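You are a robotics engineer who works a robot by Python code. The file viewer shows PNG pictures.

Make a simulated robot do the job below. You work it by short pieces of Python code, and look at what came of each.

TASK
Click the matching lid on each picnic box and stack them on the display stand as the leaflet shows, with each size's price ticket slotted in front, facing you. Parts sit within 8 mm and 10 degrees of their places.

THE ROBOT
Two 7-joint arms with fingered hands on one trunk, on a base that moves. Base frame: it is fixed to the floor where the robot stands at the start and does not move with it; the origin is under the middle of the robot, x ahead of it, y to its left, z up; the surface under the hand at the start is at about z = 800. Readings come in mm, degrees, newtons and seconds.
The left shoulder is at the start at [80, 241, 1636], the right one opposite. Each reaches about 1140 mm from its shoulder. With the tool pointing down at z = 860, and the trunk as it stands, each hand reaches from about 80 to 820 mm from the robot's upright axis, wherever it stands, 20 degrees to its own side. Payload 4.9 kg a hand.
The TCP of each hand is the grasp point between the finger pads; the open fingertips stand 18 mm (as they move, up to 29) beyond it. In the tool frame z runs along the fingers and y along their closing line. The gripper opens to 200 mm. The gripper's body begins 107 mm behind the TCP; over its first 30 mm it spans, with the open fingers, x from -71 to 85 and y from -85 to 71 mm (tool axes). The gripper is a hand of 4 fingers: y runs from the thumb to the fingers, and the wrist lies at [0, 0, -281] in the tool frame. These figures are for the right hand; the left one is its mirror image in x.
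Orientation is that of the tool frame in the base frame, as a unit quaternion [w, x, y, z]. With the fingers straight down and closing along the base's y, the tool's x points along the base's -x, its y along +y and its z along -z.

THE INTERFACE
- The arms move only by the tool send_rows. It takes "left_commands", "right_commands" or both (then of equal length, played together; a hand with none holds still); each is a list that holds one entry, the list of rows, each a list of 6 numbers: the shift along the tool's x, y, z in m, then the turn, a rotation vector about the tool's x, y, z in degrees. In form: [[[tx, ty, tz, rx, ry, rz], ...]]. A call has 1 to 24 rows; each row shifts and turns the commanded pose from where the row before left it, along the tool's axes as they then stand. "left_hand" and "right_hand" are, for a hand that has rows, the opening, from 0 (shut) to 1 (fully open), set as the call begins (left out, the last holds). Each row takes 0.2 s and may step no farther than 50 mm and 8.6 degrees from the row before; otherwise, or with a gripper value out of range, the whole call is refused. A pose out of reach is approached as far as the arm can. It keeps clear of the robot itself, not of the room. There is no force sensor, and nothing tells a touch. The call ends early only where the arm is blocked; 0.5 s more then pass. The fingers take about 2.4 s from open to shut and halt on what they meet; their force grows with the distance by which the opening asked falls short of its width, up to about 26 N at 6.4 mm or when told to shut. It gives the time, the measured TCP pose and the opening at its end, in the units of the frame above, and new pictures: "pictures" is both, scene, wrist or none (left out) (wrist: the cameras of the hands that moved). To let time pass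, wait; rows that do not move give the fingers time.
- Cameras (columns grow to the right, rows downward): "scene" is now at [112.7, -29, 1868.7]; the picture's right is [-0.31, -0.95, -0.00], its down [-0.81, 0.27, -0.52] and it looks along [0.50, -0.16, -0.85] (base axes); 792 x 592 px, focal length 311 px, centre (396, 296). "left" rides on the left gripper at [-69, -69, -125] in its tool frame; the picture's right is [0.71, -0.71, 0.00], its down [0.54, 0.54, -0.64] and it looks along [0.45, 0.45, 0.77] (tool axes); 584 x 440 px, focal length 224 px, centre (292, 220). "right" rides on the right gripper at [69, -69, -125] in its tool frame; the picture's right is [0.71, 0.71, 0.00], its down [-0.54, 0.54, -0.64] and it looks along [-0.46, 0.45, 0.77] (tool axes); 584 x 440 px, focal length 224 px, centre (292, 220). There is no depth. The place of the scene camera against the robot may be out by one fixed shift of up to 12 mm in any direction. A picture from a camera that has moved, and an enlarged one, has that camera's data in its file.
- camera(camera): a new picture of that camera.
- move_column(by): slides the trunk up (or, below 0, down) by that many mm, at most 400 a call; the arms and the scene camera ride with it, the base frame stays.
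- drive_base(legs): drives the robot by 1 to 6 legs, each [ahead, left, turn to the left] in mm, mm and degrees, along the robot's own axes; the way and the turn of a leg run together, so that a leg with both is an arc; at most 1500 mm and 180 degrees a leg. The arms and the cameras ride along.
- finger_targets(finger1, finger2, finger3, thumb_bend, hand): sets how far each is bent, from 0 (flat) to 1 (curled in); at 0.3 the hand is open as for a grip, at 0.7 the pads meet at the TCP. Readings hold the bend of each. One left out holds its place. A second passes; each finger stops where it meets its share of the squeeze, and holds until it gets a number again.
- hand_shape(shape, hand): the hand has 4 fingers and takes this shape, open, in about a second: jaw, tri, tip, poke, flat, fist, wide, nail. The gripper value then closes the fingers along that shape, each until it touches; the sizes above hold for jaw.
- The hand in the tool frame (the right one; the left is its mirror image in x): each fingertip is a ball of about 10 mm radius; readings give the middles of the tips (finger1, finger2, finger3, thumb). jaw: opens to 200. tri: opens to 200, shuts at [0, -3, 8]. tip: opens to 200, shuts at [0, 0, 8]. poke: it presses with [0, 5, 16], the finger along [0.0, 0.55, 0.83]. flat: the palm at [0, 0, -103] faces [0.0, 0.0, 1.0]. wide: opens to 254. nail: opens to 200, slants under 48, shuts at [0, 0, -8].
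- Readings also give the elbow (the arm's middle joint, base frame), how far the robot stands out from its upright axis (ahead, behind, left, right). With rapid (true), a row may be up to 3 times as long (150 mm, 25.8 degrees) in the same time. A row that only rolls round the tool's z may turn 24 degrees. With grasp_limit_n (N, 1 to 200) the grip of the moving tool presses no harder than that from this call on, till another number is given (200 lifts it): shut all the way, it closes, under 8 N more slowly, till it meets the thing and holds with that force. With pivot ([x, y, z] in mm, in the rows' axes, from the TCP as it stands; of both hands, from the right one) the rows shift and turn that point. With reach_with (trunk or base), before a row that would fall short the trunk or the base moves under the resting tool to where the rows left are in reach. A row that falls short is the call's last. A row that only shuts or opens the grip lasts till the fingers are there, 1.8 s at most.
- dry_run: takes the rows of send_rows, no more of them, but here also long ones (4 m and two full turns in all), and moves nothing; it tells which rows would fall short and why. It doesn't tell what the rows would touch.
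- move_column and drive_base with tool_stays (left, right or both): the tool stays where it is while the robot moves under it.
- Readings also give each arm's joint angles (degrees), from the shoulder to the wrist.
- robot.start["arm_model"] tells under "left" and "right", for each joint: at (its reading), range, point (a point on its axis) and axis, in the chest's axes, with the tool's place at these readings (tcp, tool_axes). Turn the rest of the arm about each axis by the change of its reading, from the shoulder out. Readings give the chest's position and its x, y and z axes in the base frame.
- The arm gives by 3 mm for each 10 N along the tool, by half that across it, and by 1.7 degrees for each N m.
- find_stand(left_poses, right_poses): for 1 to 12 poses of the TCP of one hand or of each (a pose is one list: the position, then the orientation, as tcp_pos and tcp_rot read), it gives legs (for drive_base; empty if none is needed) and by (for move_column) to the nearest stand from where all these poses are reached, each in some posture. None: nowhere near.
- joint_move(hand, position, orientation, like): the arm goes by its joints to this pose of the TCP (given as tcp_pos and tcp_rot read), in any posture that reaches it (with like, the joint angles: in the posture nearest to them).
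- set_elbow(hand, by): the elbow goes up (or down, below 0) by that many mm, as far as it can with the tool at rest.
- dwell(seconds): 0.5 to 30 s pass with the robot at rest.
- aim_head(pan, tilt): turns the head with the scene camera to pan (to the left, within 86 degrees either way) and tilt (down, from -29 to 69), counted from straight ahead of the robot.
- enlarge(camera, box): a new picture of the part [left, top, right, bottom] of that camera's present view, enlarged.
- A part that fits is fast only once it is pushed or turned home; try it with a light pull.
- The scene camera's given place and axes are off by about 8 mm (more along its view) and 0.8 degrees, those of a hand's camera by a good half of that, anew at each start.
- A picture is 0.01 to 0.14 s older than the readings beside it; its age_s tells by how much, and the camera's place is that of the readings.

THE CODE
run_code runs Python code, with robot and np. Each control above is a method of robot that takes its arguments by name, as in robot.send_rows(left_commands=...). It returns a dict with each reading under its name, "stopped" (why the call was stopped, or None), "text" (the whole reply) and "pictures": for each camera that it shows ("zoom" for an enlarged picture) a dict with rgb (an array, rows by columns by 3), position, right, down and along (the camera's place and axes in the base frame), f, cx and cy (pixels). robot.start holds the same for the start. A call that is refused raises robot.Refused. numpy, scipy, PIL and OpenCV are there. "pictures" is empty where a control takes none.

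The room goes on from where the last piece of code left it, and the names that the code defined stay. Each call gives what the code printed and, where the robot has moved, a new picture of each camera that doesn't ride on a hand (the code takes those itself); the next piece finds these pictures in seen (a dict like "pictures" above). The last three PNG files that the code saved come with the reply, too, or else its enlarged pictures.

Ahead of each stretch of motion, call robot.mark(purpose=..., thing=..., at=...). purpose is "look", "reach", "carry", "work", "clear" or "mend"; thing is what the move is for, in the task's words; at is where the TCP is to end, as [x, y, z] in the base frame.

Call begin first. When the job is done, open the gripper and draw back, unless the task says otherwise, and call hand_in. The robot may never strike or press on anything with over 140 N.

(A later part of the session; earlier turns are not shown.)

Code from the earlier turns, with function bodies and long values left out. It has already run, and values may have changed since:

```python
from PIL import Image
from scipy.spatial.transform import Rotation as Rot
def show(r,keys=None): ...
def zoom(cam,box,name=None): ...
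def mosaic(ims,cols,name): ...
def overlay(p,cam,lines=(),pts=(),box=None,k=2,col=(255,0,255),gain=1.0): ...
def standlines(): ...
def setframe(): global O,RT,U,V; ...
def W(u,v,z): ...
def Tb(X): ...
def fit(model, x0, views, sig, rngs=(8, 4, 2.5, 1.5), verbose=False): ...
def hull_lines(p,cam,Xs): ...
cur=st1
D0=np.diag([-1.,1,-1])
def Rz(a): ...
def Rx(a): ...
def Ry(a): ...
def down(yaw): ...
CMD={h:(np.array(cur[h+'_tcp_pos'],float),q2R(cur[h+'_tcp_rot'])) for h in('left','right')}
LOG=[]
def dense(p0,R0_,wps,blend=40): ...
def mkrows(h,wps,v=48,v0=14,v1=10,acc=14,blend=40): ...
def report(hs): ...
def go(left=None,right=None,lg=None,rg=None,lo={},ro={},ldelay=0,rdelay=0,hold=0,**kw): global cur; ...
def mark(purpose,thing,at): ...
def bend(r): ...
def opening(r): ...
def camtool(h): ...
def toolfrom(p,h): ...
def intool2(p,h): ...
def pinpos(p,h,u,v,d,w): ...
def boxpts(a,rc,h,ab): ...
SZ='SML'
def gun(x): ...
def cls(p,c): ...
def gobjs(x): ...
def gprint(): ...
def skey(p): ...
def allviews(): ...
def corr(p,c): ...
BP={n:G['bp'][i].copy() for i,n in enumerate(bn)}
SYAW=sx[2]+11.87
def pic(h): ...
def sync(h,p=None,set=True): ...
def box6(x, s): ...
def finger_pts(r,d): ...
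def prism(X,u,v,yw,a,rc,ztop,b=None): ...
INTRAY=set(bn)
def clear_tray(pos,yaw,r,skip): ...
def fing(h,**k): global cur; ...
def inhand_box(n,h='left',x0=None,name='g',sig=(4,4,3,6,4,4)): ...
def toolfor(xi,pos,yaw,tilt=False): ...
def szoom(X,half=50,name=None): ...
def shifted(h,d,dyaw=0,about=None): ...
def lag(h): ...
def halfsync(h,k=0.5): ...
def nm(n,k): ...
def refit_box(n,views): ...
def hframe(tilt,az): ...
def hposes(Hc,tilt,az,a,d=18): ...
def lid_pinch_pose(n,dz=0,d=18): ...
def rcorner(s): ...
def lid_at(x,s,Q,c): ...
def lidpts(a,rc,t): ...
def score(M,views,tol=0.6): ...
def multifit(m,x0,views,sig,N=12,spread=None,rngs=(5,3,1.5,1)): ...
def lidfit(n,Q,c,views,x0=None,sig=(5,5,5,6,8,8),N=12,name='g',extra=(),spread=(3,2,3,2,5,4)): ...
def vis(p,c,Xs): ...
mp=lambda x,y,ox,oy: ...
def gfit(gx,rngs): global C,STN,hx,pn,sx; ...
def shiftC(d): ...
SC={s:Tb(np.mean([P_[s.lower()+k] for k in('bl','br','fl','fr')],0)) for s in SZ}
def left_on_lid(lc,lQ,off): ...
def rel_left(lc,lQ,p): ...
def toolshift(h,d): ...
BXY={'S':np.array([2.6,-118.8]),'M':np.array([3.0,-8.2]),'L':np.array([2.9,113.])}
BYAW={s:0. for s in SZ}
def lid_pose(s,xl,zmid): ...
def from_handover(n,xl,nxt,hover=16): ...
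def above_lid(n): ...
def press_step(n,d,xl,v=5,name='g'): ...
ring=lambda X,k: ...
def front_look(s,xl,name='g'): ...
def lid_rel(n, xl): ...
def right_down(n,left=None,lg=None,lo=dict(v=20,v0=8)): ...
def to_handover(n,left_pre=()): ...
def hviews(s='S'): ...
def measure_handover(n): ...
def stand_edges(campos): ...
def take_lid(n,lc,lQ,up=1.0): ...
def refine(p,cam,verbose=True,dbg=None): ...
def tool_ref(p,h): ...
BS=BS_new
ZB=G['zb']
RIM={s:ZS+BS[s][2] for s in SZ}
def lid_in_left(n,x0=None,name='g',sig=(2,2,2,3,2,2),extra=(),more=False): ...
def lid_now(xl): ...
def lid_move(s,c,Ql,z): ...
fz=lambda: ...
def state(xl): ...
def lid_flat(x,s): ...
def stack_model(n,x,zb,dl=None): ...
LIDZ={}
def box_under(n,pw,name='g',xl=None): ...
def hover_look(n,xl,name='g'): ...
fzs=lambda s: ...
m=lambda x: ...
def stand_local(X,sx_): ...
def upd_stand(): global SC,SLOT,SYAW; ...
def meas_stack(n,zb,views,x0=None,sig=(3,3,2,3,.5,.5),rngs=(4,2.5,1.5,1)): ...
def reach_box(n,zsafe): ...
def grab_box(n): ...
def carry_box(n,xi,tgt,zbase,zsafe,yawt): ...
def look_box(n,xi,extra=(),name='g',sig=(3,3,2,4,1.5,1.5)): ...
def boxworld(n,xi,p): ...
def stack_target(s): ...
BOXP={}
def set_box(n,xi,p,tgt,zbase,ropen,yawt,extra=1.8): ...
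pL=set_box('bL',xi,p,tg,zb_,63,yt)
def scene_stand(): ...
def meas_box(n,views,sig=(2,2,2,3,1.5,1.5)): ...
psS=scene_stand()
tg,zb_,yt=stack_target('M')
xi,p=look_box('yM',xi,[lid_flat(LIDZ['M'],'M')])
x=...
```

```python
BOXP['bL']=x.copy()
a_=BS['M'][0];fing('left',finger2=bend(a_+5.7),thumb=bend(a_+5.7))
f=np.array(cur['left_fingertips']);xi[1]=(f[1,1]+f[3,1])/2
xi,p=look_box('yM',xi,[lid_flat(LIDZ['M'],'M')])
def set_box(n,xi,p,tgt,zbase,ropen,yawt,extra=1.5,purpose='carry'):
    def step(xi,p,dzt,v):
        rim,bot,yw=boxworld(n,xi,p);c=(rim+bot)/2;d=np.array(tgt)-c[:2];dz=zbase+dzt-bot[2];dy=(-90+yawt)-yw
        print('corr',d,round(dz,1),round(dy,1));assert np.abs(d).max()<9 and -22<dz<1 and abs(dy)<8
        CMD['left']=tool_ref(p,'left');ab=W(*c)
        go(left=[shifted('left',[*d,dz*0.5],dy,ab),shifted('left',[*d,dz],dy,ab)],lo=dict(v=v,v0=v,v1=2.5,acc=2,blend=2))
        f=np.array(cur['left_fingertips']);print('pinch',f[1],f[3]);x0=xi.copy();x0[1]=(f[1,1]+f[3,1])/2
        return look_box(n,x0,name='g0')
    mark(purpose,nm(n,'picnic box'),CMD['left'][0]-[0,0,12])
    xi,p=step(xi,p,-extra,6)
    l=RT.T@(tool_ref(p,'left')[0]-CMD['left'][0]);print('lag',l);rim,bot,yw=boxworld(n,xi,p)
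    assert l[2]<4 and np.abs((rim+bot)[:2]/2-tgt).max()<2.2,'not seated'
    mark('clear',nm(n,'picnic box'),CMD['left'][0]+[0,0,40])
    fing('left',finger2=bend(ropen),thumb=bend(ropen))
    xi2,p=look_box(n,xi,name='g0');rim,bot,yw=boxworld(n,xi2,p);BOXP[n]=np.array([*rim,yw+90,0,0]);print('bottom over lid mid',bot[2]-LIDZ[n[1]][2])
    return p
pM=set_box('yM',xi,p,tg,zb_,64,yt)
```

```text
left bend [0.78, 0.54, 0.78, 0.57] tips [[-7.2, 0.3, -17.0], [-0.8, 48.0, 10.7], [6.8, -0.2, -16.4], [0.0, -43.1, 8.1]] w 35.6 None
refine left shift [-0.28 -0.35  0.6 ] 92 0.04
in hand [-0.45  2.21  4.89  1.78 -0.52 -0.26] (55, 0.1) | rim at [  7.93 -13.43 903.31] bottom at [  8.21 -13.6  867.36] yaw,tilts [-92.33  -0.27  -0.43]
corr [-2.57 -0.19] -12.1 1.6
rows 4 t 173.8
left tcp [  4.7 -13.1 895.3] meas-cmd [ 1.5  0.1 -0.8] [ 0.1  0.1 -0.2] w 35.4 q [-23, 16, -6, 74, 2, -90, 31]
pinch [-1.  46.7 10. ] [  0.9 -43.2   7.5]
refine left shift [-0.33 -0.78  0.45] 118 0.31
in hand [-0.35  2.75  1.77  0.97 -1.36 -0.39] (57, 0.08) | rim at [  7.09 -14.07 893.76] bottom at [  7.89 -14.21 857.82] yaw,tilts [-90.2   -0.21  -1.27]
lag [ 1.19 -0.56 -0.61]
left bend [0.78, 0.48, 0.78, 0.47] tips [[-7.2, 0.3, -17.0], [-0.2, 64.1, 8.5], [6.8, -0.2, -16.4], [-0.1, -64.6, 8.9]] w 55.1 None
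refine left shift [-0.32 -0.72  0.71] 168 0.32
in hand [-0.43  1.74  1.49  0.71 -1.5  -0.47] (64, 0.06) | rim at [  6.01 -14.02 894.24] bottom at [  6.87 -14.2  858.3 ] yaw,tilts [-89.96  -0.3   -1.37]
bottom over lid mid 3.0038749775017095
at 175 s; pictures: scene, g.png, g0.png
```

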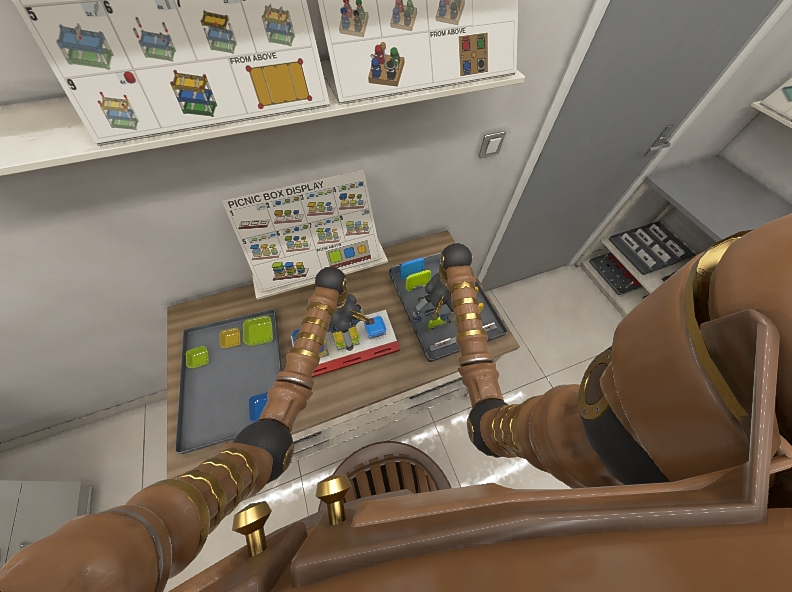

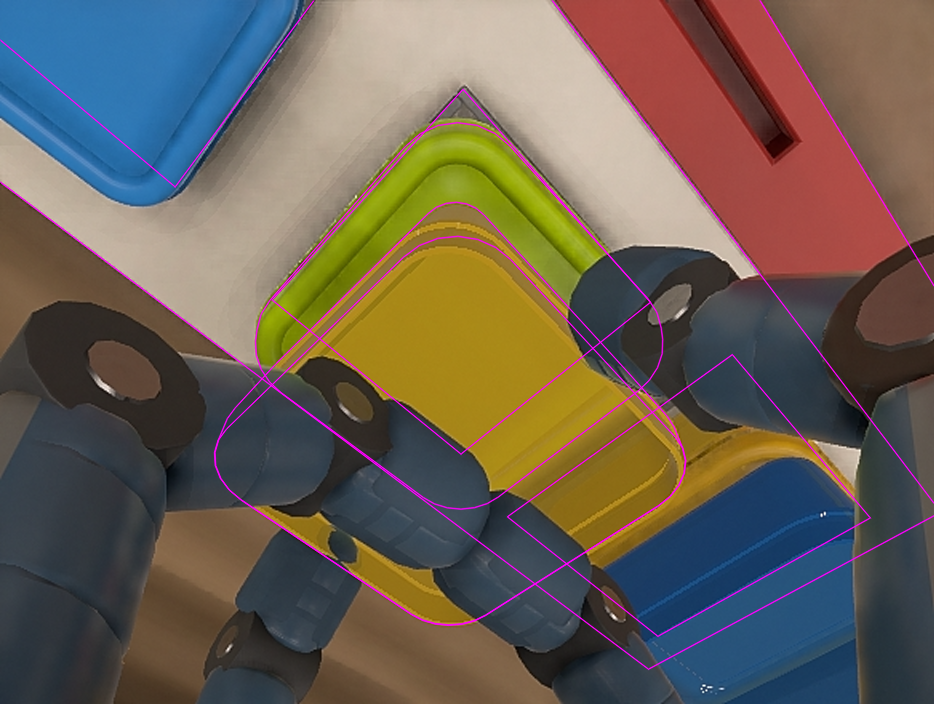

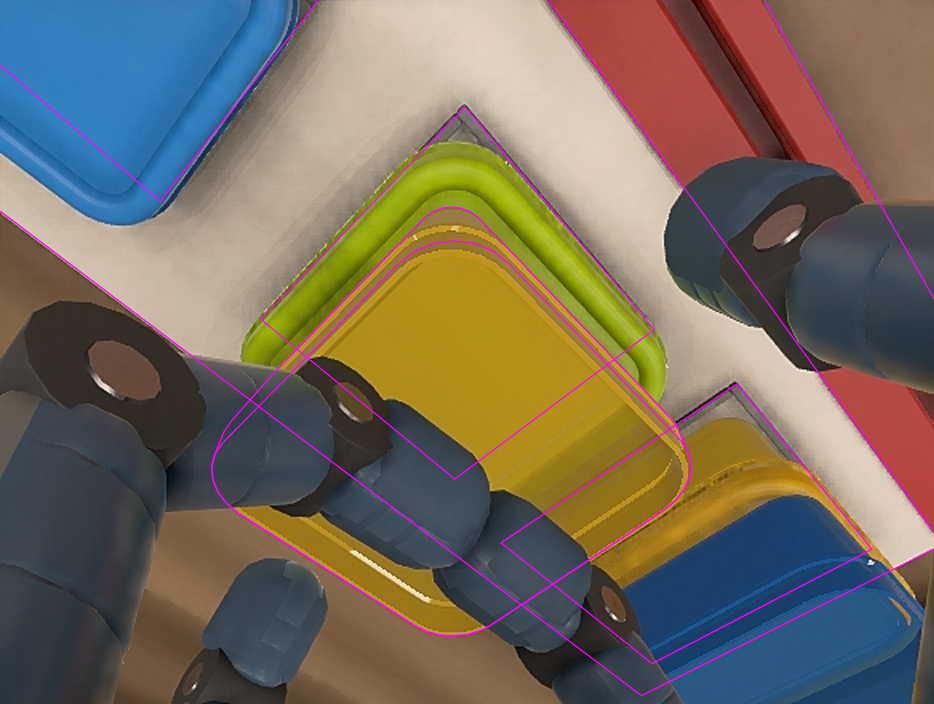

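```python
def stack_target(s):
    x=LIDZ[s];return x[:2]+np.clip(SC[s][:2]-x[:2],-.5,.5),x[2]+3,(x[3]+SYAW)/2
xb=BOXP['bL'];R_=down(-90+xb[3]);p0,R0_=CMD['left']
mark('mend','large blue picnic box',W(xb[0],xb[1],xb[2]+3.5))
go(left=[(W(Tb(p0)[0],Tb(p0)[1],940),R0_),(W(xb[0],xb[1],945),R_),(W(xb[0],xb[1],xb[2]+3),R_)],lo=dict(v=35,v0=10,v1=5,acc=9,blend=16))
xi,p=look_box('bL',np.array([0,0,3,0,0,0.]),name=None)
assert np.abs(xi[:2]).max()<3.5
a_=BS['L'][0];fing('left',finger2=bend(a_+5.7),thumb=bend(a_+5.7))
f=np.array(cur['left_fingertips']);xi[1]=(f[1,1]+f[3,1])/2
tg,zb_,yt=stack_target('L');CMD['left']=tool_ref(p,'left')
pt,Rt=toolfor(xi,[*tg,zb_+BS['L'][2]+6],-90+yt)
go(left=[shifted('left',[0,0,6]),(pt,Rt)],lo=dict(v=4,v0=4,v1=3,blend=2.5))
f=np.array(cur['left_fingertips']);print(f[1],f[3]);xi[1]=(f[1,1]+f[3,1])/2
xi,p=look_box('bL',xi,[lid_flat(LIDZ['L'],'L')]);print(tg,zb_)
pL=set_box('bL',xi,p,tg,zb_,64,yt,extra=1,purpose='mend')
```

```text
rows 10 t 177.1
left tcp [  1.4 110.  905.5] meas-cmd [ 1.6  1.  -1.1] [0.1 0.3 0.1] w 54.8 q [-14, 9, -2, 85, 0, -94, 18]
refine left shift [-0.56 -0.54  0.37] 187 0.31
in hand [-0.5  -1.5   3.32  0.25 -0.33  0.42] (87, 0.06) | rim at [  0.03 109.2  903.11] bottom at [  0.18 109.49 862.83] yaw,tilts [-90.13   0.41  -0.22]
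left bend [0.78, 0.52, 0.78, 0.52] tips [[-7.2, 0.3, -17.0], [-1.1, 55.2, 8.2], [6.8, -0.2, -16.4], [0.9, -54.9, 6.5]] w 44.5 None
rows 4 t 179.6
left tcp [  5.6 108.6 911.7] meas-cmd [-1.2 -0.9 -0.5] [0.  0.  0.2] w 44.5 q [-14, 10, -2, 85, 0, -95, 17]
[ 0.  54.7  8.1] [  0.9 -54.9   6.5]
refine left shift [-0.07  0.21  0.65] 147 0.31
in hand [-0.34  0.63  3.01  0.24  0.14  0.46] (73, 0.06) | rim at [  6.14 108.42 909.99] bottom at [  6.01 108.81 869.71] yaw,tilts [-90.51   0.55   0.18]
[  6.87 109.05] 862.6478218223833
corr [0.79 0.44] -8.1 -0.1
rows 3 t 180.5
left tcp [  7.5 108.5 904.7] meas-cmd [ 1.2 -0.7 -0.2] [-0.2 -0.1 -0.2] w 44.2 q [-14, 10, -2, 84, 0, -94, 17]
pinch [ 0.  54.7  8.1] [  0.9 -54.9   6.5]
refine left shift [-0.16  0.74  0.97] 158 0.32
in hand [-0.32  0.7   2.41  0.22 -0.12  0.47] (72, 0.08) | rim at [  7.91 109.25 903.62] bottom at [  8.1  109.57 863.34] yaw,tilts [-90.89   0.45  -0.27]
lag [0.9  0.38 1.08]
left bend [0.78, 0.48, 0.78, 0.48] tips [[-7.2, 0.3, -17.0], [0.4, 64.3, 8.4], [6.8, -0.2, -16.4], [0.7, -64.7, 7.8]] w 55.1 None
refine left shift [-0.43  0.25  0.69] 167 0.33
in hand [-0.38  0.06  1.44  0.2  -0.18  0.44] (85, 0.05) | rim at [  6.82 109.36 903.69] bottom at [  7.05 109.66 863.41] yaw,tilts [-90.75   0.43  -0.32]
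bottom over lid mid 3.7594264268483357
at 181 s; pictures: scene, g.png, g0.png
```

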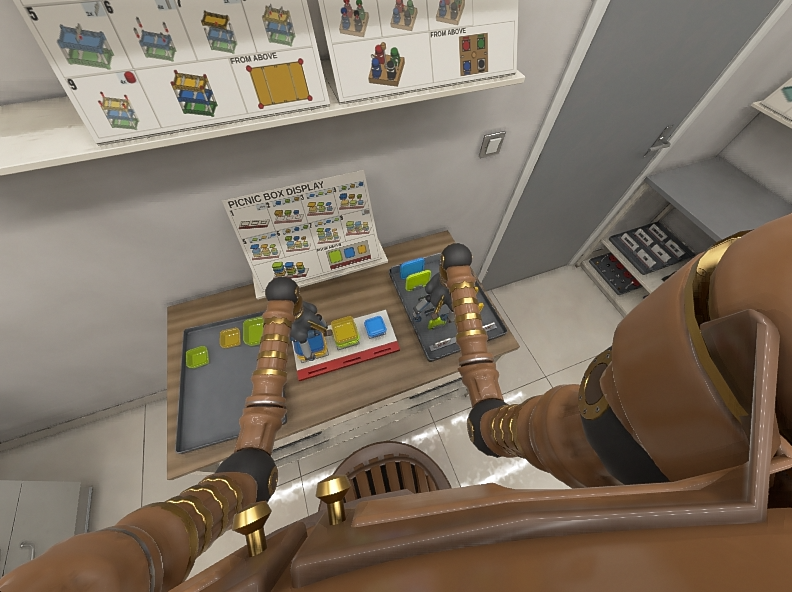

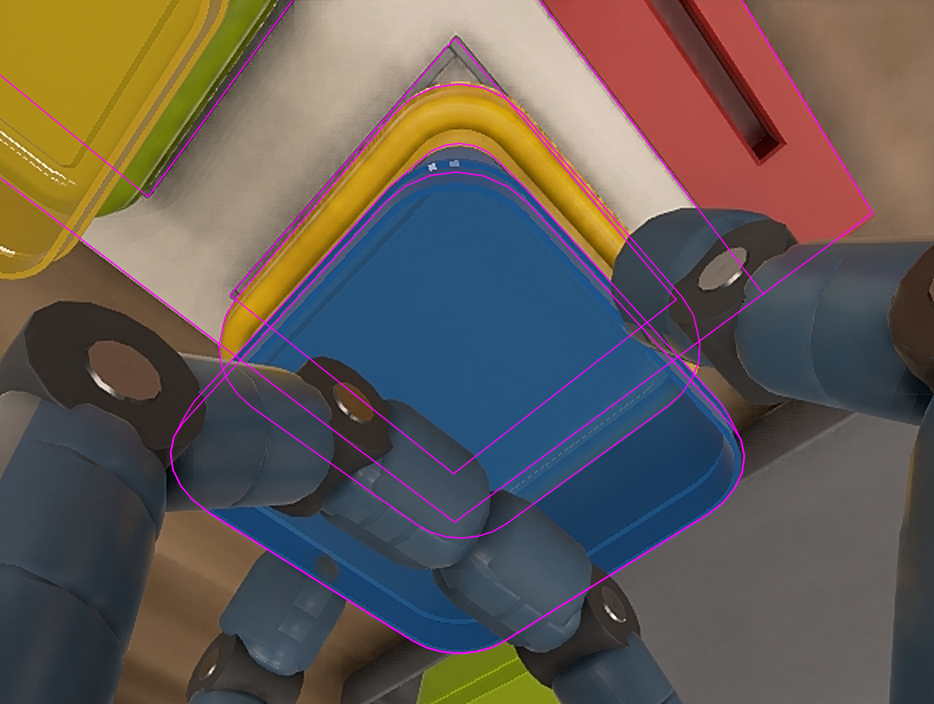

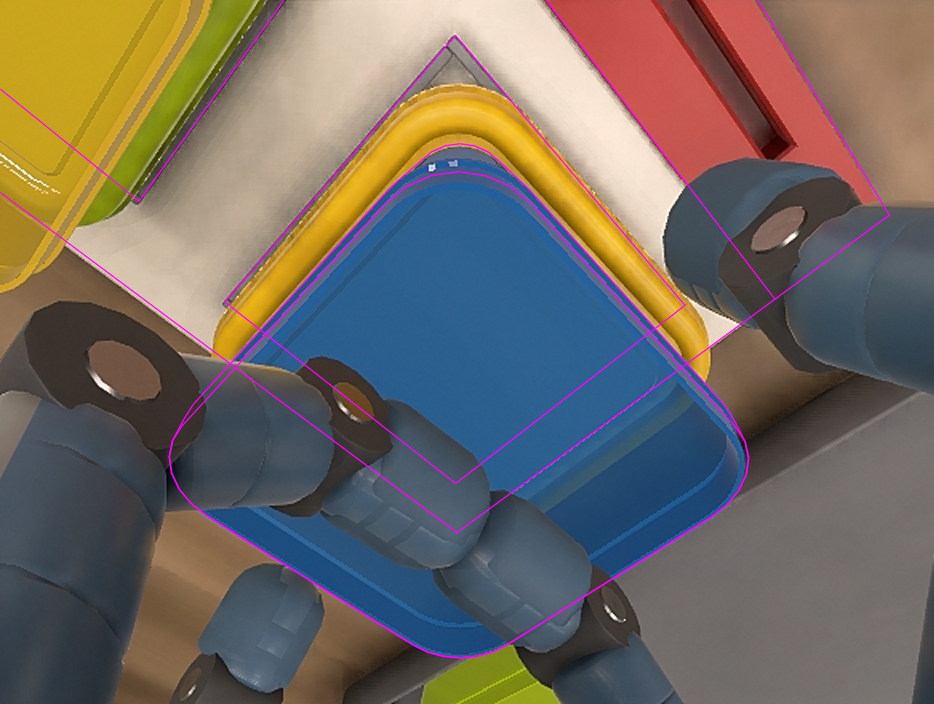

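```python
def stack_target(s):
    x=LIDZ[s];return x[:2]+np.clip((SC[s][:2]-x[:2])*.5,-1.2,1.2),x[2]+3.3,(x[3]+SYAW)/2
def grab_box(n):
    p=zoom('left',[150,70,434,284]);x,e=refit_box(n,[(p,'left')])
    assert e[0]>25 and np.abs(x[[0,1,3]]-BP[n]).max()<4.5,'check box'
    BP[n]=BP[n]*.4+x[[0,1,3]]*.6;u,v,yw=BP[n];zt=ZB+BS[n[1]][2]+3.5;halfsync('left',.7)
    f=np.array(cur['left_fingertips']);assert abs(f[0,0])<11 and abs(f[2,0])<11 and min(f[1,1],-f[3,1])>BS[n[1]][0]+13,f
    if len(INTRAY)>1:
        cl=clear_tray(np.array([u,v,zt]),yw-90,max(f[1,1],-f[3,1]),n);print(cl);assert min(c[0] for c in cl.values())>2
    go(left=[(W(u,v,zt),down(-90+yw))],lo=dict(v=12,v0=10,v1=5,acc=4))
    l=lag('left');print('lag',l);assert l[2]<3,'blocked'
    a=BS[n[1]][0];fing('left',finger2=bend(a+5.2),thumb=bend(a+5.2));INTRAY.discard(n)
    f=np.array(cur['left_fingertips'])
    if f[1,1]-f[3,1]>2*a+17.5:
        dwell(0.5);f=np.array(cur['left_fingertips']);print(f)
    assert f[1,1]-f[3,1]<2*a+17.5
    return np.array([0,(f[1,1]+f[3,1])/2,3.5,0,0,0])
def dwell(s):
    global cur;cur=robot.dwell(seconds=s)
reach_box('gS',940)
psS=scene_stand();BOXP['bL']=meas_box('bL',[(pL,'left'),(psS,'scene')]);BOXP['yM']=meas_box('yM',[(pM,'left'),(psS,'scene')])
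Image.fromarray(overlay(psS,'scene',hull_lines(psS,'scene',[box6(BOXP['bL'],'L'),box6(BOXP['yM'],'M')]),k=1.3)).save('g1.png')
fing('left',finger2=bend(48),thumb=bend(48))
xi=grab_box('gS');tg,zb_,yt=stack_target('S')
carry_box('gS',xi,tg,zb_,960,yt)
f=np.array(cur['left_fingertips']);xi[1]=(f[1,1]+f[3,1])/2
xi,p=look_box('gS',xi,[lid_flat(LIDZ['S'],'S')]);print(tg,zb_,yt)
```

```text
rows 13 t 184.9
left tcp [ 98.  487.2 867.6] meas-cmd [ 2.8 -0.9 -1.9] [-0.3 -0.4 -0.3] w 54.8 q [16, 26, 11, 55, -4, -81, -21]
refine scene shift [ 0.68 -0.13 -1.19] 394 0.2
bL box [  6.81 109.38 903.23  -0.73   0.83   0.15] (196, 0.14) off frame [-1.88  0.32] bottom over lid mid 3.3
yM box [  6.01 -13.4  894.03  -0.34  -1.31  -1.44] (161, 0.18) off frame [-0.47 -1.56] bottom over lid mid 2.79
left bend [0.78, 0.54, 0.78, 0.54] tips [[-7.2, 0.3, -17.0], [-0.1, 49.9, 7.7], [6.8, -0.2, -16.4], [0.3, -49.7, 7.8]] w 41.0 None
gS was [ 95.15 488.17   2.87] now [ 95.58 487.3    2.41] (51, 0.17)
{'f2': (70.6, 'yS'), 'th': (88.1, 'yS')}
rows 4 t 187.0
left tcp [ 95.  488.4 839.5] meas-cmd [-0.4  0.8  0. ] [-0.1  0.2  0.1] w 41.0 q [17, 28, 10, 49, -5, -76, -21]
lag [0.23 0.2  0.69]
left bend [0.78, 0.59, 0.78, 0.59] tips [[-7.2, 0.3, -17.0], [-1.2, 36.9, 8.7], [6.8, -0.2, -16.4], [-0.1, -38.4, 7.7]] w 31.1 None
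rows 19 t 193.2
left tcp [   2.8 -120.7  900.8] meas-cmd [-0.4  1.4 -0.9] [0.1 0.3 0. ] w 29.0 q [-30, 25, -8, 62, 4, -87, 40]
left_fingertips : [[-7.2, 0.3, -17.0], [-0.3, 38.9, 8.2], [6.8, -0.2, -16.4], [0.6, -36.5, 6.9]]
refine left shift [-0.81 -0.12  0.07] 116 0.12
in hand [ 0.31  1.89  2.22  0.15 -0.27 -0.07] (40, 0.06) | rim at [   4.6  -119.93  898.39] bottom at [   4.6  -119.89  866.49] yaw,tilts [-90.14   0.08  -0.01]
[   2.44 -122.12] 854.3457339998749 -0.08696909424937221
at 193 s; pictures: scene, g1.png, g.png
```

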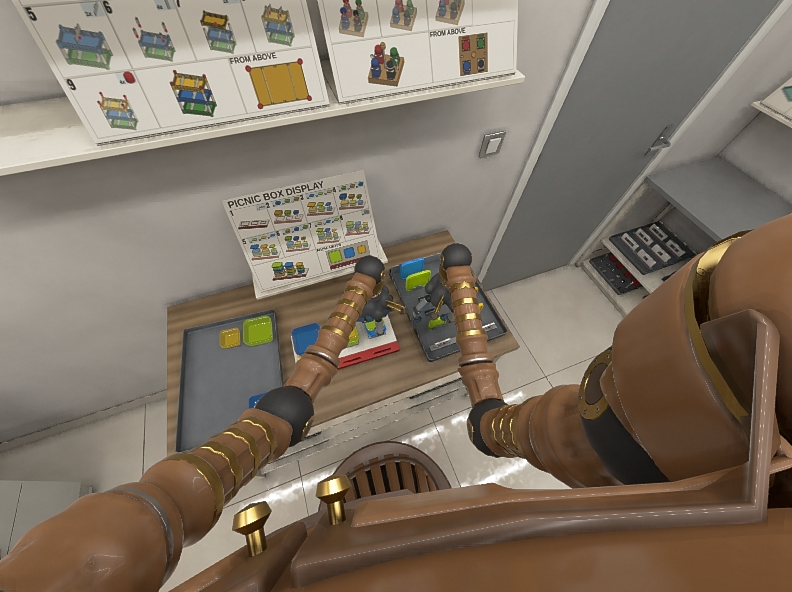

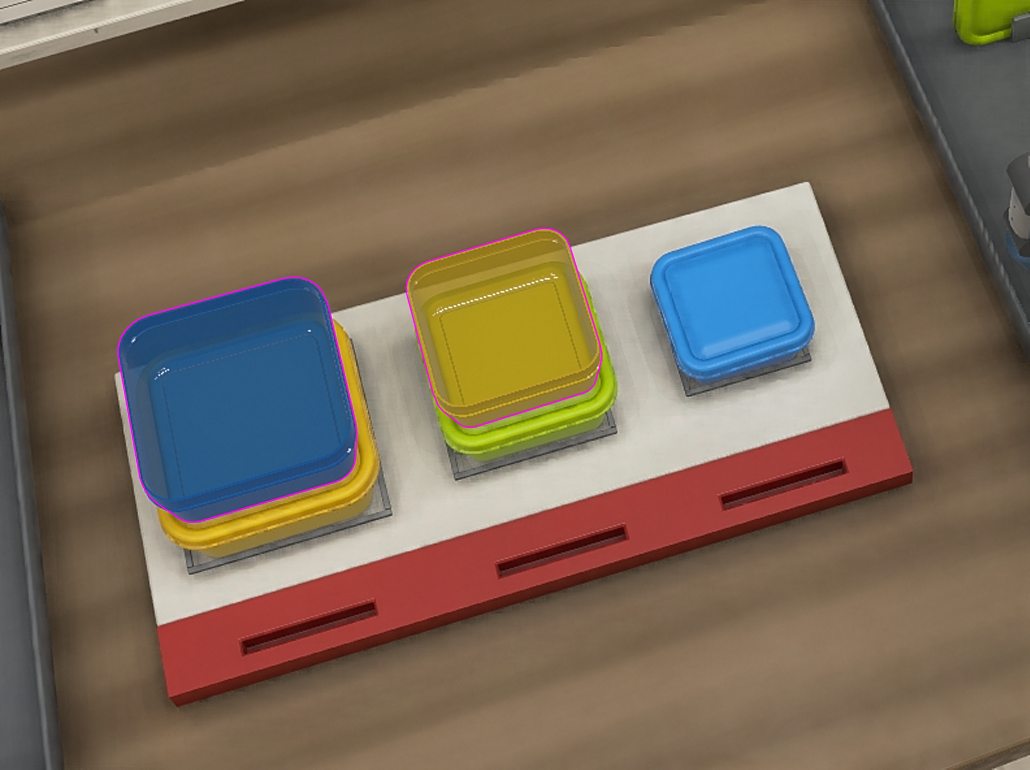

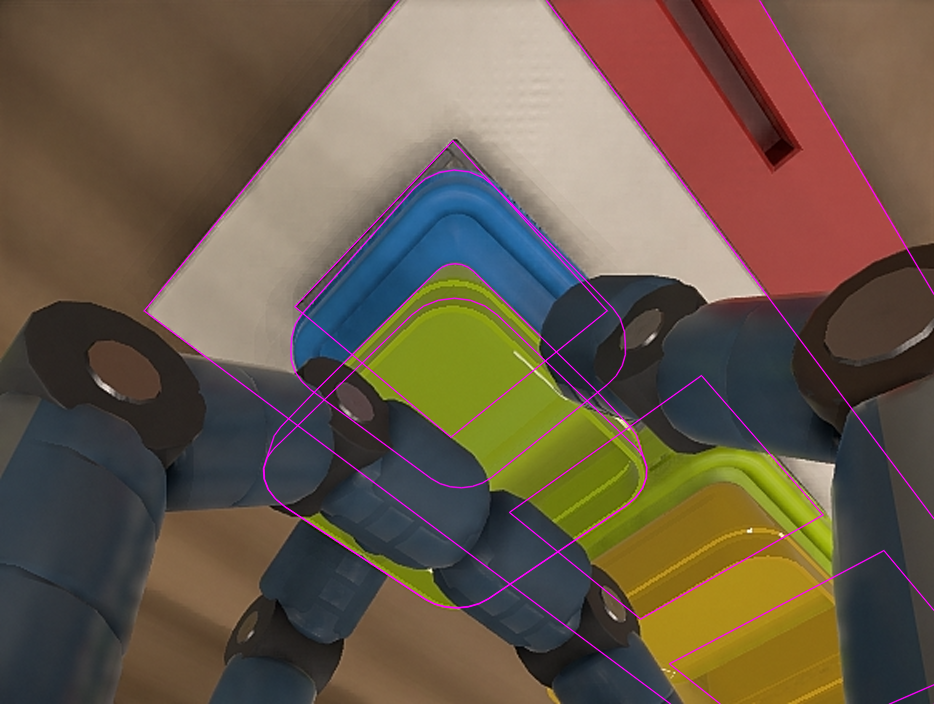

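```python
pS=set_box('gS',xi,p,tg,zb_,52,yt,extra=1)
right_down('gS',left=[shifted('left',[0,0,45])])
pS2=zoom('left',[60,0,524,350]);refine(pS2,'left');pS2=zoom('left',[190,80,400,238])
to_handover('gS',[(W(8,-100,995),down(-130))])
lc,lQ,views=measure_handover('gS')
psS=scene_stand();BOXP['gS']=meas_box('gS',[(pS,'left'),(pS2,'left'),(psS,'scene')],sig=(2,2,2,3,.5,.5))
Image.fromarray(overlay(psS,'scene',hull_lines(psS,'scene',[box6(BOXP[n],n[1]) for n in('gS','yM','bL')]),k=1.3)).save('g1.png')
```

```text
corr [-2.16 -2.21] -13.1 0.0
rows 4 t 194.4
left tcp [   0.2 -123.7  887.8] meas-cmd [-0.3 -1.3  0.3] [-0.   0.1 -0.1] w 29.1 q [-31, 25, -8, 60, 4, -85, 40]
pinch [ 0.1 37.9  7.9] [  0.6 -36.5   6.9]
refine left shift [-0.44  0.08 -0.1 ] 130 0.15
in hand [ 0.31  1.63  1.77 -0.15 -0.56 -0.17] (42, 0.07) | rim at [   2.08 -122.75  885.44] bottom at [   2.25 -122.7   853.55] yaw,tilts [-89.96   0.1   -0.3 ]
lag [-0.11 -0.6  -0.25]
left bend [0.78, 0.53, 0.78, 0.53] tips [[-7.2, 0.3, -17.0], [-0.1, 51.2, 8.0], [6.8, -0.2, -16.4], [0.4, -52.6, 7.8]] w 43.1 None
refine left shift [ 0.26  0.01 -0.51] 155 0.13
in hand [ 0.37 -0.29  1.54 -0.41 -0.67 -0.16] (47, 0.04) | rim at [   0.86 -122.73  885.05] bottom at [   1.09 -122.68  853.16] yaw,tilts [-89.72   0.09  -0.41]
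bottom over lid mid 2.1128666853738878
gS lid was [ -54.33 -344.16    1.16] now [ -54.58 -343.49  840.41    1.26    0.11] (39, 0.06)
rows 6 t 197.0
left tcp [  -0.2 -123.3  933.8] meas-cmd [-0.7 -0.8  1.3] [-0.   0.1 -0.1] w 43.1 q [-30, 24, -8, 68, 4, -92, 40]
right tcp [ -54.8 -342.9  864.8] meas-cmd [-0.3  0.9  0. ] [-0.1 -0.2 -0.2] w 69.6 q [41, 3, -30, 87, 2, -89, -15]
lag [-0.88 -0.19 -2.3 ]
right bend [0.41, 0.71, 0.41, 0.7] tips [[80.8, -0.6, 9.4], [1.0, 7.6, 6.7], [-80.4, 0.5, 9.2], [-0.2, -11.5, 9.5]] w 67.3 None
refine left shift [-1.29 -0.14  0.23] 145 0.15
rows 21 t 202.7
left tcp [  24.3 -132.7 1035.6] meas-cmd [-0.8 -0.1 -0.5] [ 0.2 -0.3 -0.2] w 94.4 q [-15, 21, -4, 75, 48, -90, -38]
right tcp [   9.6 -187.6 1016.1] meas-cmd [-1.  -0.9 -0.6] [ 0.4  0.1 -0.1] w 67.2 q [29, 6, -10, 89, 54, -97, 90]
left_fingertips : [[-56.8, 0.4, 7.7], [-0.3, 57.0, 7.4], [57.1, 0.2, 8.5], [0.5, -57.5, 8.0]]
right_fingertips : [[80.8, -0.6, 9.4], [1.0, 7.6, 6.7], [-80.4, 0.5, 9.2], [0.1, -9.8, 8.2]]
   157.2 [-1.73  1.58  1.87  0.12 10.43 -1.49] (145, 0.19)
   157.1 [-1.72  1.6   1.86  0.11 10.43 -1.5 ] (144, 0.2)
   157.1 [-1.73  1.58  1.87  0.13 10.44 -1.49] (145, 0.19)
lid in left hand (l,-e,n) [ -2.24   1.95 -50.2 ] angles z,x,y [ 0.1  10.2  -1.55]
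refine scene shift [ 0.65 -0.1  -1.16] 368 0.21
gS box [   0.51 -122.78  885.14    0.18    0.13   -0.87] (188, 0.15) off frame [-3.96 -0.95] bottom over lid mid 2.19
at 203 s; pictures: scene, g0.png, g.png, g1.png
```

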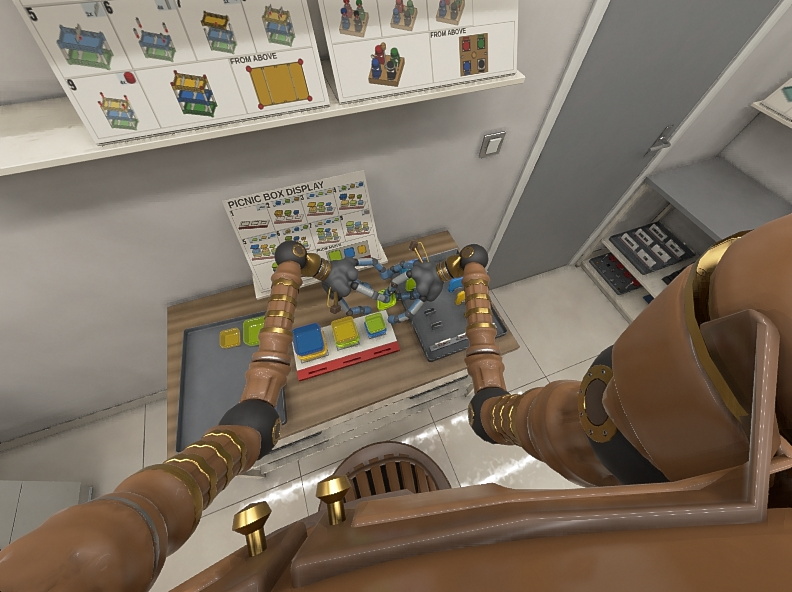

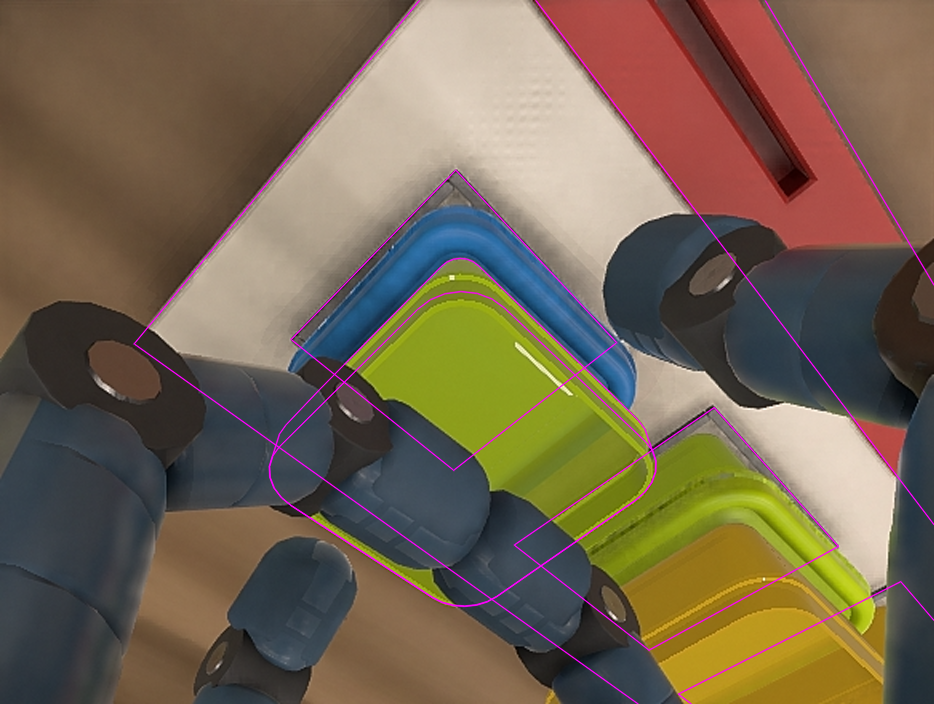

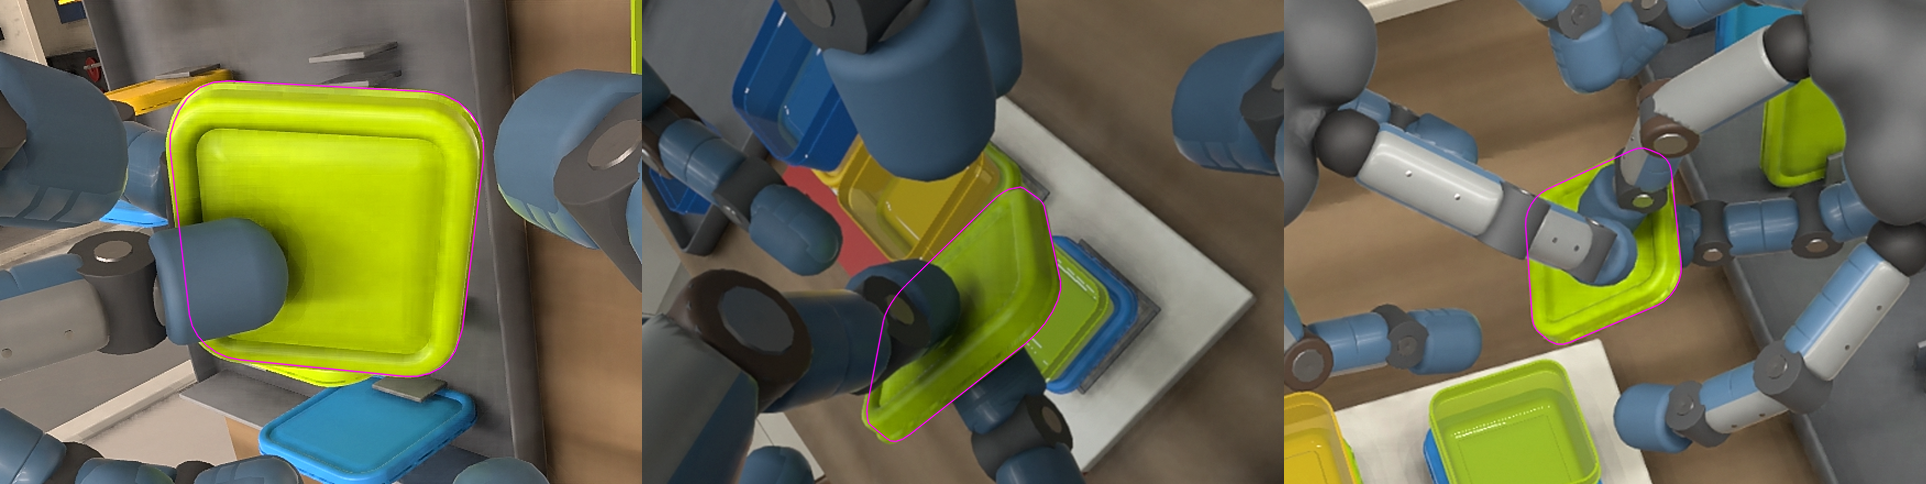

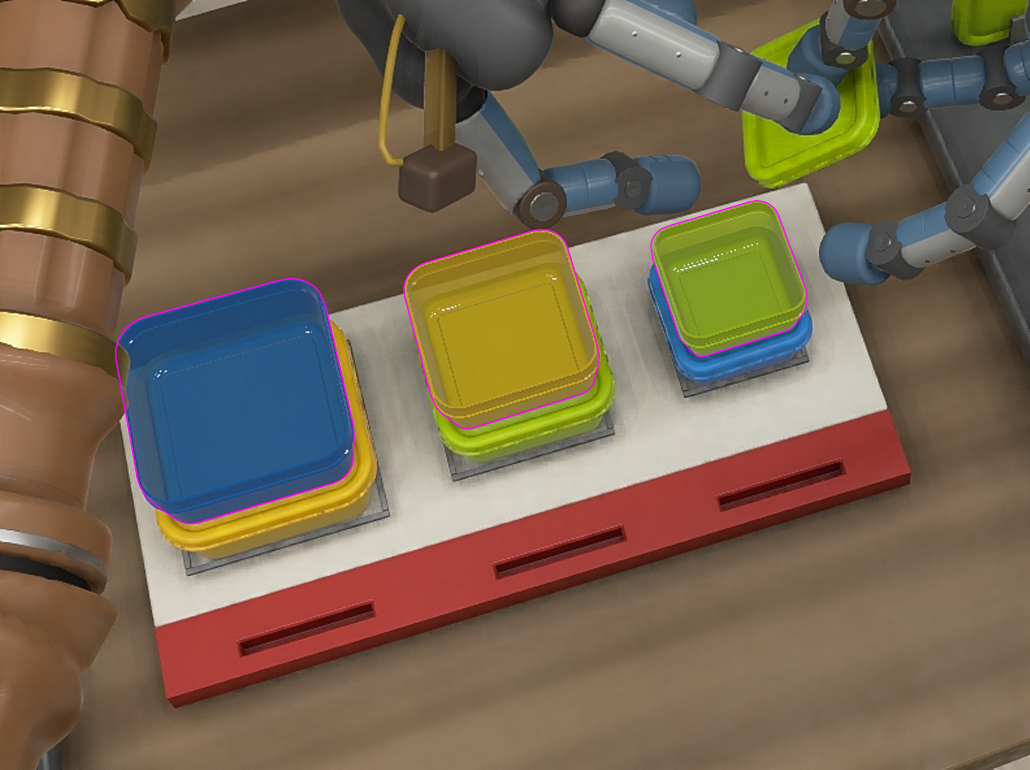

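```python
def use_box(n):
    s=n[1];BXY[s]=BOXP[n][:2].copy();BYAW[s]=BOXP[n][3];RIM[s]=BOXP[n][2]
for n in('gS','yM','bL'): use_box(n)
RIM['S']=885.3;print(RIM,BXY,BYAW)
def take_lid(n,lc,lQ,up=0.6):
    halfsync('left',1);mark('reach',nm(n,'lid'),left_on_lid(lc,lQ,up)[0])
    go(left=[left_on_lid(lc,lQ,24),left_on_lid(lc,lQ,up+.5)],lo=dict(v=16,v0=12,v1=3,acc=4,blend=12))
    xl,_,_=lid_in_left(n,[0,0,-9.2,0,0,0],name='g0',sig=(3,3,3,3,1,1))
    assert np.abs(xl[:2]).max()<3 and np.abs(xl[3:]).max()<3.5
    err=xl[2]+8.9+up
    if abs(err)>1.4: go(left=[shifted('left',RT.T@(lQ@[xl[0],xl[1],err]))],lo=dict(v=3,v0=3,v1=2))
    go(left=[],hold=1,lg=0,grasp_limit_n=14);print(cur['left_fingertips'])
    assert abs(cur['left_grip_width']-(2*rcorner(n[1])-14))<6,'grip width'
    mark('clear',nm(n,'lid'),toolshift('right',[0,0,-45])[0])
    fing('right',finger2=bend(21),thumb=bend(21))
    xl,_,_=lid_in_left(n,xl,name='g0',sig=(3,3,3,3,2,2))
    assert np.abs(xl[:2]).max()<3 and abs(xl[2]+9)<3.5 and np.abs(xl[3:]).max()<4
    return xl
def from_handover(n,xl,nxt,hover=12):
    s=n[1];pt,Rt=lid_pose(s,xl,RIM[s]+hover);t1=Tb(pt)
    zs=max(955,t1[2]+30,*[RIM[k]+45 for k in SZ[:SZ.index(s)+1]])
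    rw=[toolshift('right',[0,0,-50])]+(nxt or [])
    mark('carry',nm(n,'lid'),pt-[0,0,hover])
    go(left=[(W(t1[0],t1[1]-(8 if s!='S' else 0),zs),Rt),(pt,Rt)],right=rw,ldelay=3,lo=dict(v0=8,acc=12,v1=6,blend=35),ro=dict(v0=10,acc=12,v1=8,blend=30))
xl=take_lid('gS',lc,lQ)
from_handover('gS',xl,above_lid('yM'))
c,Ql,pw,xb=hover_look('gS',xl)
```

```text
{'S': 885.3, 'M': np.float64(894.0347962039324), 'L': np.float64(903.2327961770364)} {'S': array([   0.51, -122.78]), 'M': array([  6.01, -13.4 ]), 'L': array([  6.81, 109.38])} {'S': np.float64(0.18235073277358108), 'M': np.float64(-0.3366658429928079), 'L': np.float64(-0.7256016757178592)}
rows 8 t 204.7
left tcp [  15.5 -159.5 1009.4] meas-cmd [0.3 2.1 1.6] [-0.4  0.1 -0.1] w 94.4 q [-18, 21, -8, 76, 38, -86, -32]
gS lid in left [-0.64 -0.57 -8.5   0.18 -0.45 -0.15] (67, 0.05) | at [  13.78 -166.82 1002.51] yaw,tilts [-17.34 -36.53   9.26]
rows 1 t 206.0
left tcp [  15.6 -159.4 1009.3] meas-cmd [0.4 2.2 1.5] [-0.4  0.1 -0.1] w 75.1 q [-18, 21, -8, 76, 38, -86, -32]
[[-46.7, 0.2, 7.7], [0.0, 47.7, 7.3], [47.3, 0.2, 7.7], [-0.2, -45.5, 8.3]]
right bend [0.41, 0.65, 0.41, 0.64] tips [[80.8, -0.6, 9.4], [-0.2, 21.7, 8.3], [-80.4, 0.5, 9.2], [0.3, -22.9, 8.0]] w 69.6 None
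gS lid in left [-0.03 -1.04 -8.24 -0.13 -0.49 -0.55] (47, 0.03) | at [  14.48 -167.14 1003.15] yaw,tilts [-17.36 -36.7    8.76]
rows 20 t 211.6
left tcp [   0.9 -121.9  905.8] meas-cmd [ 0.3 -0.2  0.3] [-0.4  0.2  0.3] w 74.4 q [-26, 25, -16, 64, 7, -88, -3]
right tcp [  10.6 -493.2  934.4] meas-cmd [-0.5 -0.6 -0.6] [-0.   0.2 -0.1] w 69.5 q [53, 21, -38, 77, 12, -94, -19]
refine left shift [-0.57 -0.    0.05] 177 0.15
lid [   0.61 -122.39  899.24] [ 0.42 -0.8  -0.46]
box under [   0.88 -123.14  885.3     0.09   -0.     -0.  ] (24, 0.08) prior [   0.51 -122.78] 0.18235073277358108
at 212 s; pictures: scene, g0.png, g.png
```

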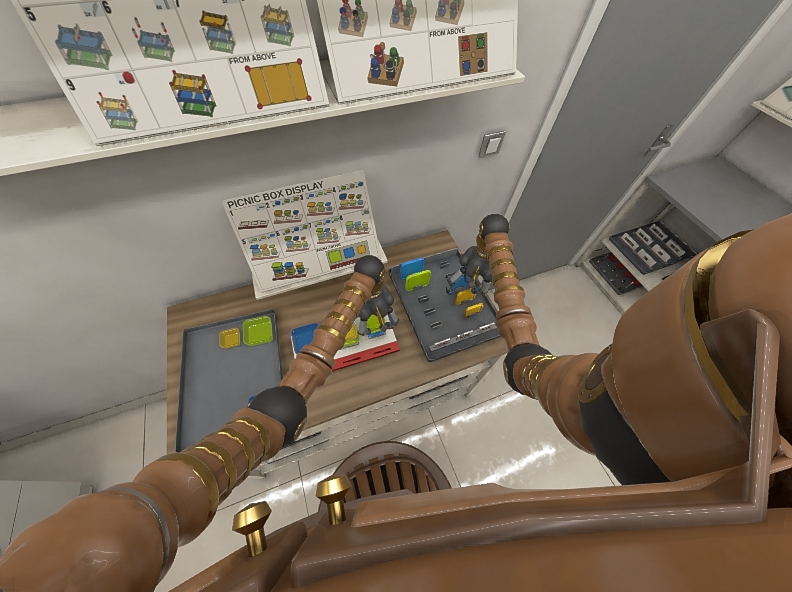

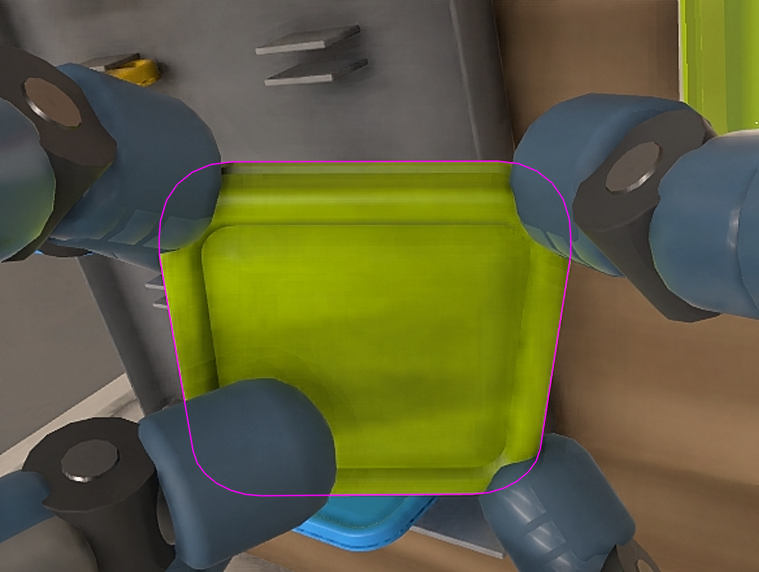

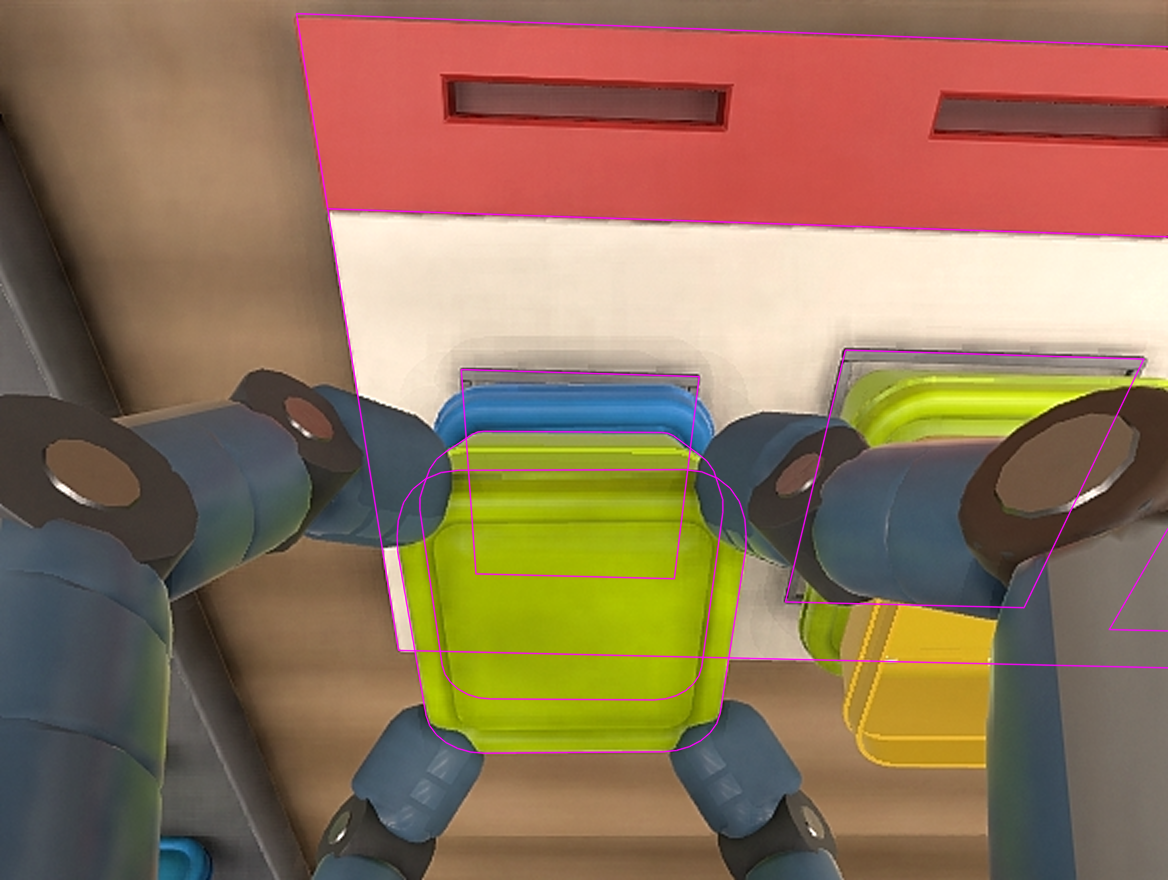

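```python
def lid_state(xl):
    c,Ql,pw=lid_now(xl);l=RT.T@(tool_ref(pw,'left')[0]-CMD['left'][0]);print('lid(if no slip)',Tb(c),'lag',l,'w',cur['left_grip_width']);return c,Ql,pw,l
def lay_press_pull(n,xl,c,Ql,pw,xb):
    s=n[1];BXY[s]=BXY[s]*.5+xb[:2]*.5;BYAW[s]=(BYAW[s]+xb[3])/2;CMD['left']=tool_ref(pw,'left');ims=[fzs(s)]
    mark('carry',nm(n,'lid'),lid_move(s,c,Ql,RIM[s]+1)[0])
    go(left=[lid_move(s,c,Ql,RIM[s]+6.5),lid_move(s,c,Ql,RIM[s]+0.2)],lo=dict(v=3.5,v0=3.5,v1=2,acc=1,blend=1),lg=0,grasp_limit_n=5)
    c,Ql,pw,l=lid_state(xl);ims.append(fzs(s))
    try:
        assert Tb(c)[2]<RIM[s]+2.3 and l[2]<2.2,'lid hangs on the rim'
        mark('work',nm(n,'lid'),CMD['left'][0]-[0,0,2])
        go(left=[shifted('left',[-2.0,0,-9.5])],lo=dict(v=3,v0=1.5,v1=2.5,acc=1),lg=0,grasp_limit_n=200)
        c,Ql,pw,l=lid_state(xl);ims.append(fzs(s));print(cur['left_fingertips'])
        assert l[2]>5.5
        go(left=[shifted('left',[2.0,0,l[2]]),shifted('left',[2.0,0,l[2]+7])],lo=dict(v=4,v0=4,v1=2.5,acc=1,blend=1),lg=0,grasp_limit_n=2)
        c,Ql,pw,l=lid_state(xl);ims.append(fzs(s))
    finally:
        mosaic([overlay(p_,'left',[],k=1.3,gain=1.1) for p_ in ims],2,'g')
    return c,Ql,pw
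c,Ql,pw=lay_press_pull('gS',xl,c,Ql,pw,xb)
```

```text
rows 5 t 213.0
left tcp [   1.4 -122.5  894.6] meas-cmd [ 0.6 -0.5  0.8] [ 0.1 -0.1 -0.3] w 75.9 q [-26, 26, -16, 61, 7, -86, -3]
refine left shift [-0.13  0.09  0.08] 171 0.13
lid(if no slip) [   0.94 -122.92  886.84] lag [0.24 0.04 1.34] w 75.9
rows 5 t 216.0
left tcp [   0.7 -123.2  892.5] meas-cmd [ 1.9 -1.2  8.2] [-0.1 -0.3 -0.2] w 73.8 q [-26, 26, -16, 60, 7, -86, -3]
refine left shift [-0.61  1.53  0.41] 172 0.12
lid(if no slip) [   0.73 -124.24  883.54] lag [ 1.99 -1.27  7.54] w 73.8
[[-46.7, 0.4, 6.6], [0.9, 47.3, 6.6], [46.0, -1.2, 7.6], [-0.1, -45.5, 8.2]]
rows 5 t 219.4
left tcp [   1.  -123.1  897.1] meas-cmd [ 0.2 -1.1 -1.7] [-0.   0.1 -0.3] w 75.2 q [-26, 26, -16, 62, 7, -87, -3]
refine left shift [-0.35  0.03  0.39] 169 0.13
lid(if no slip) [   0.22 -123.55  889.91] lag [-0.47 -0.59 -0.64] w 75.2
at 219 s; pictures: scene, g.png
```

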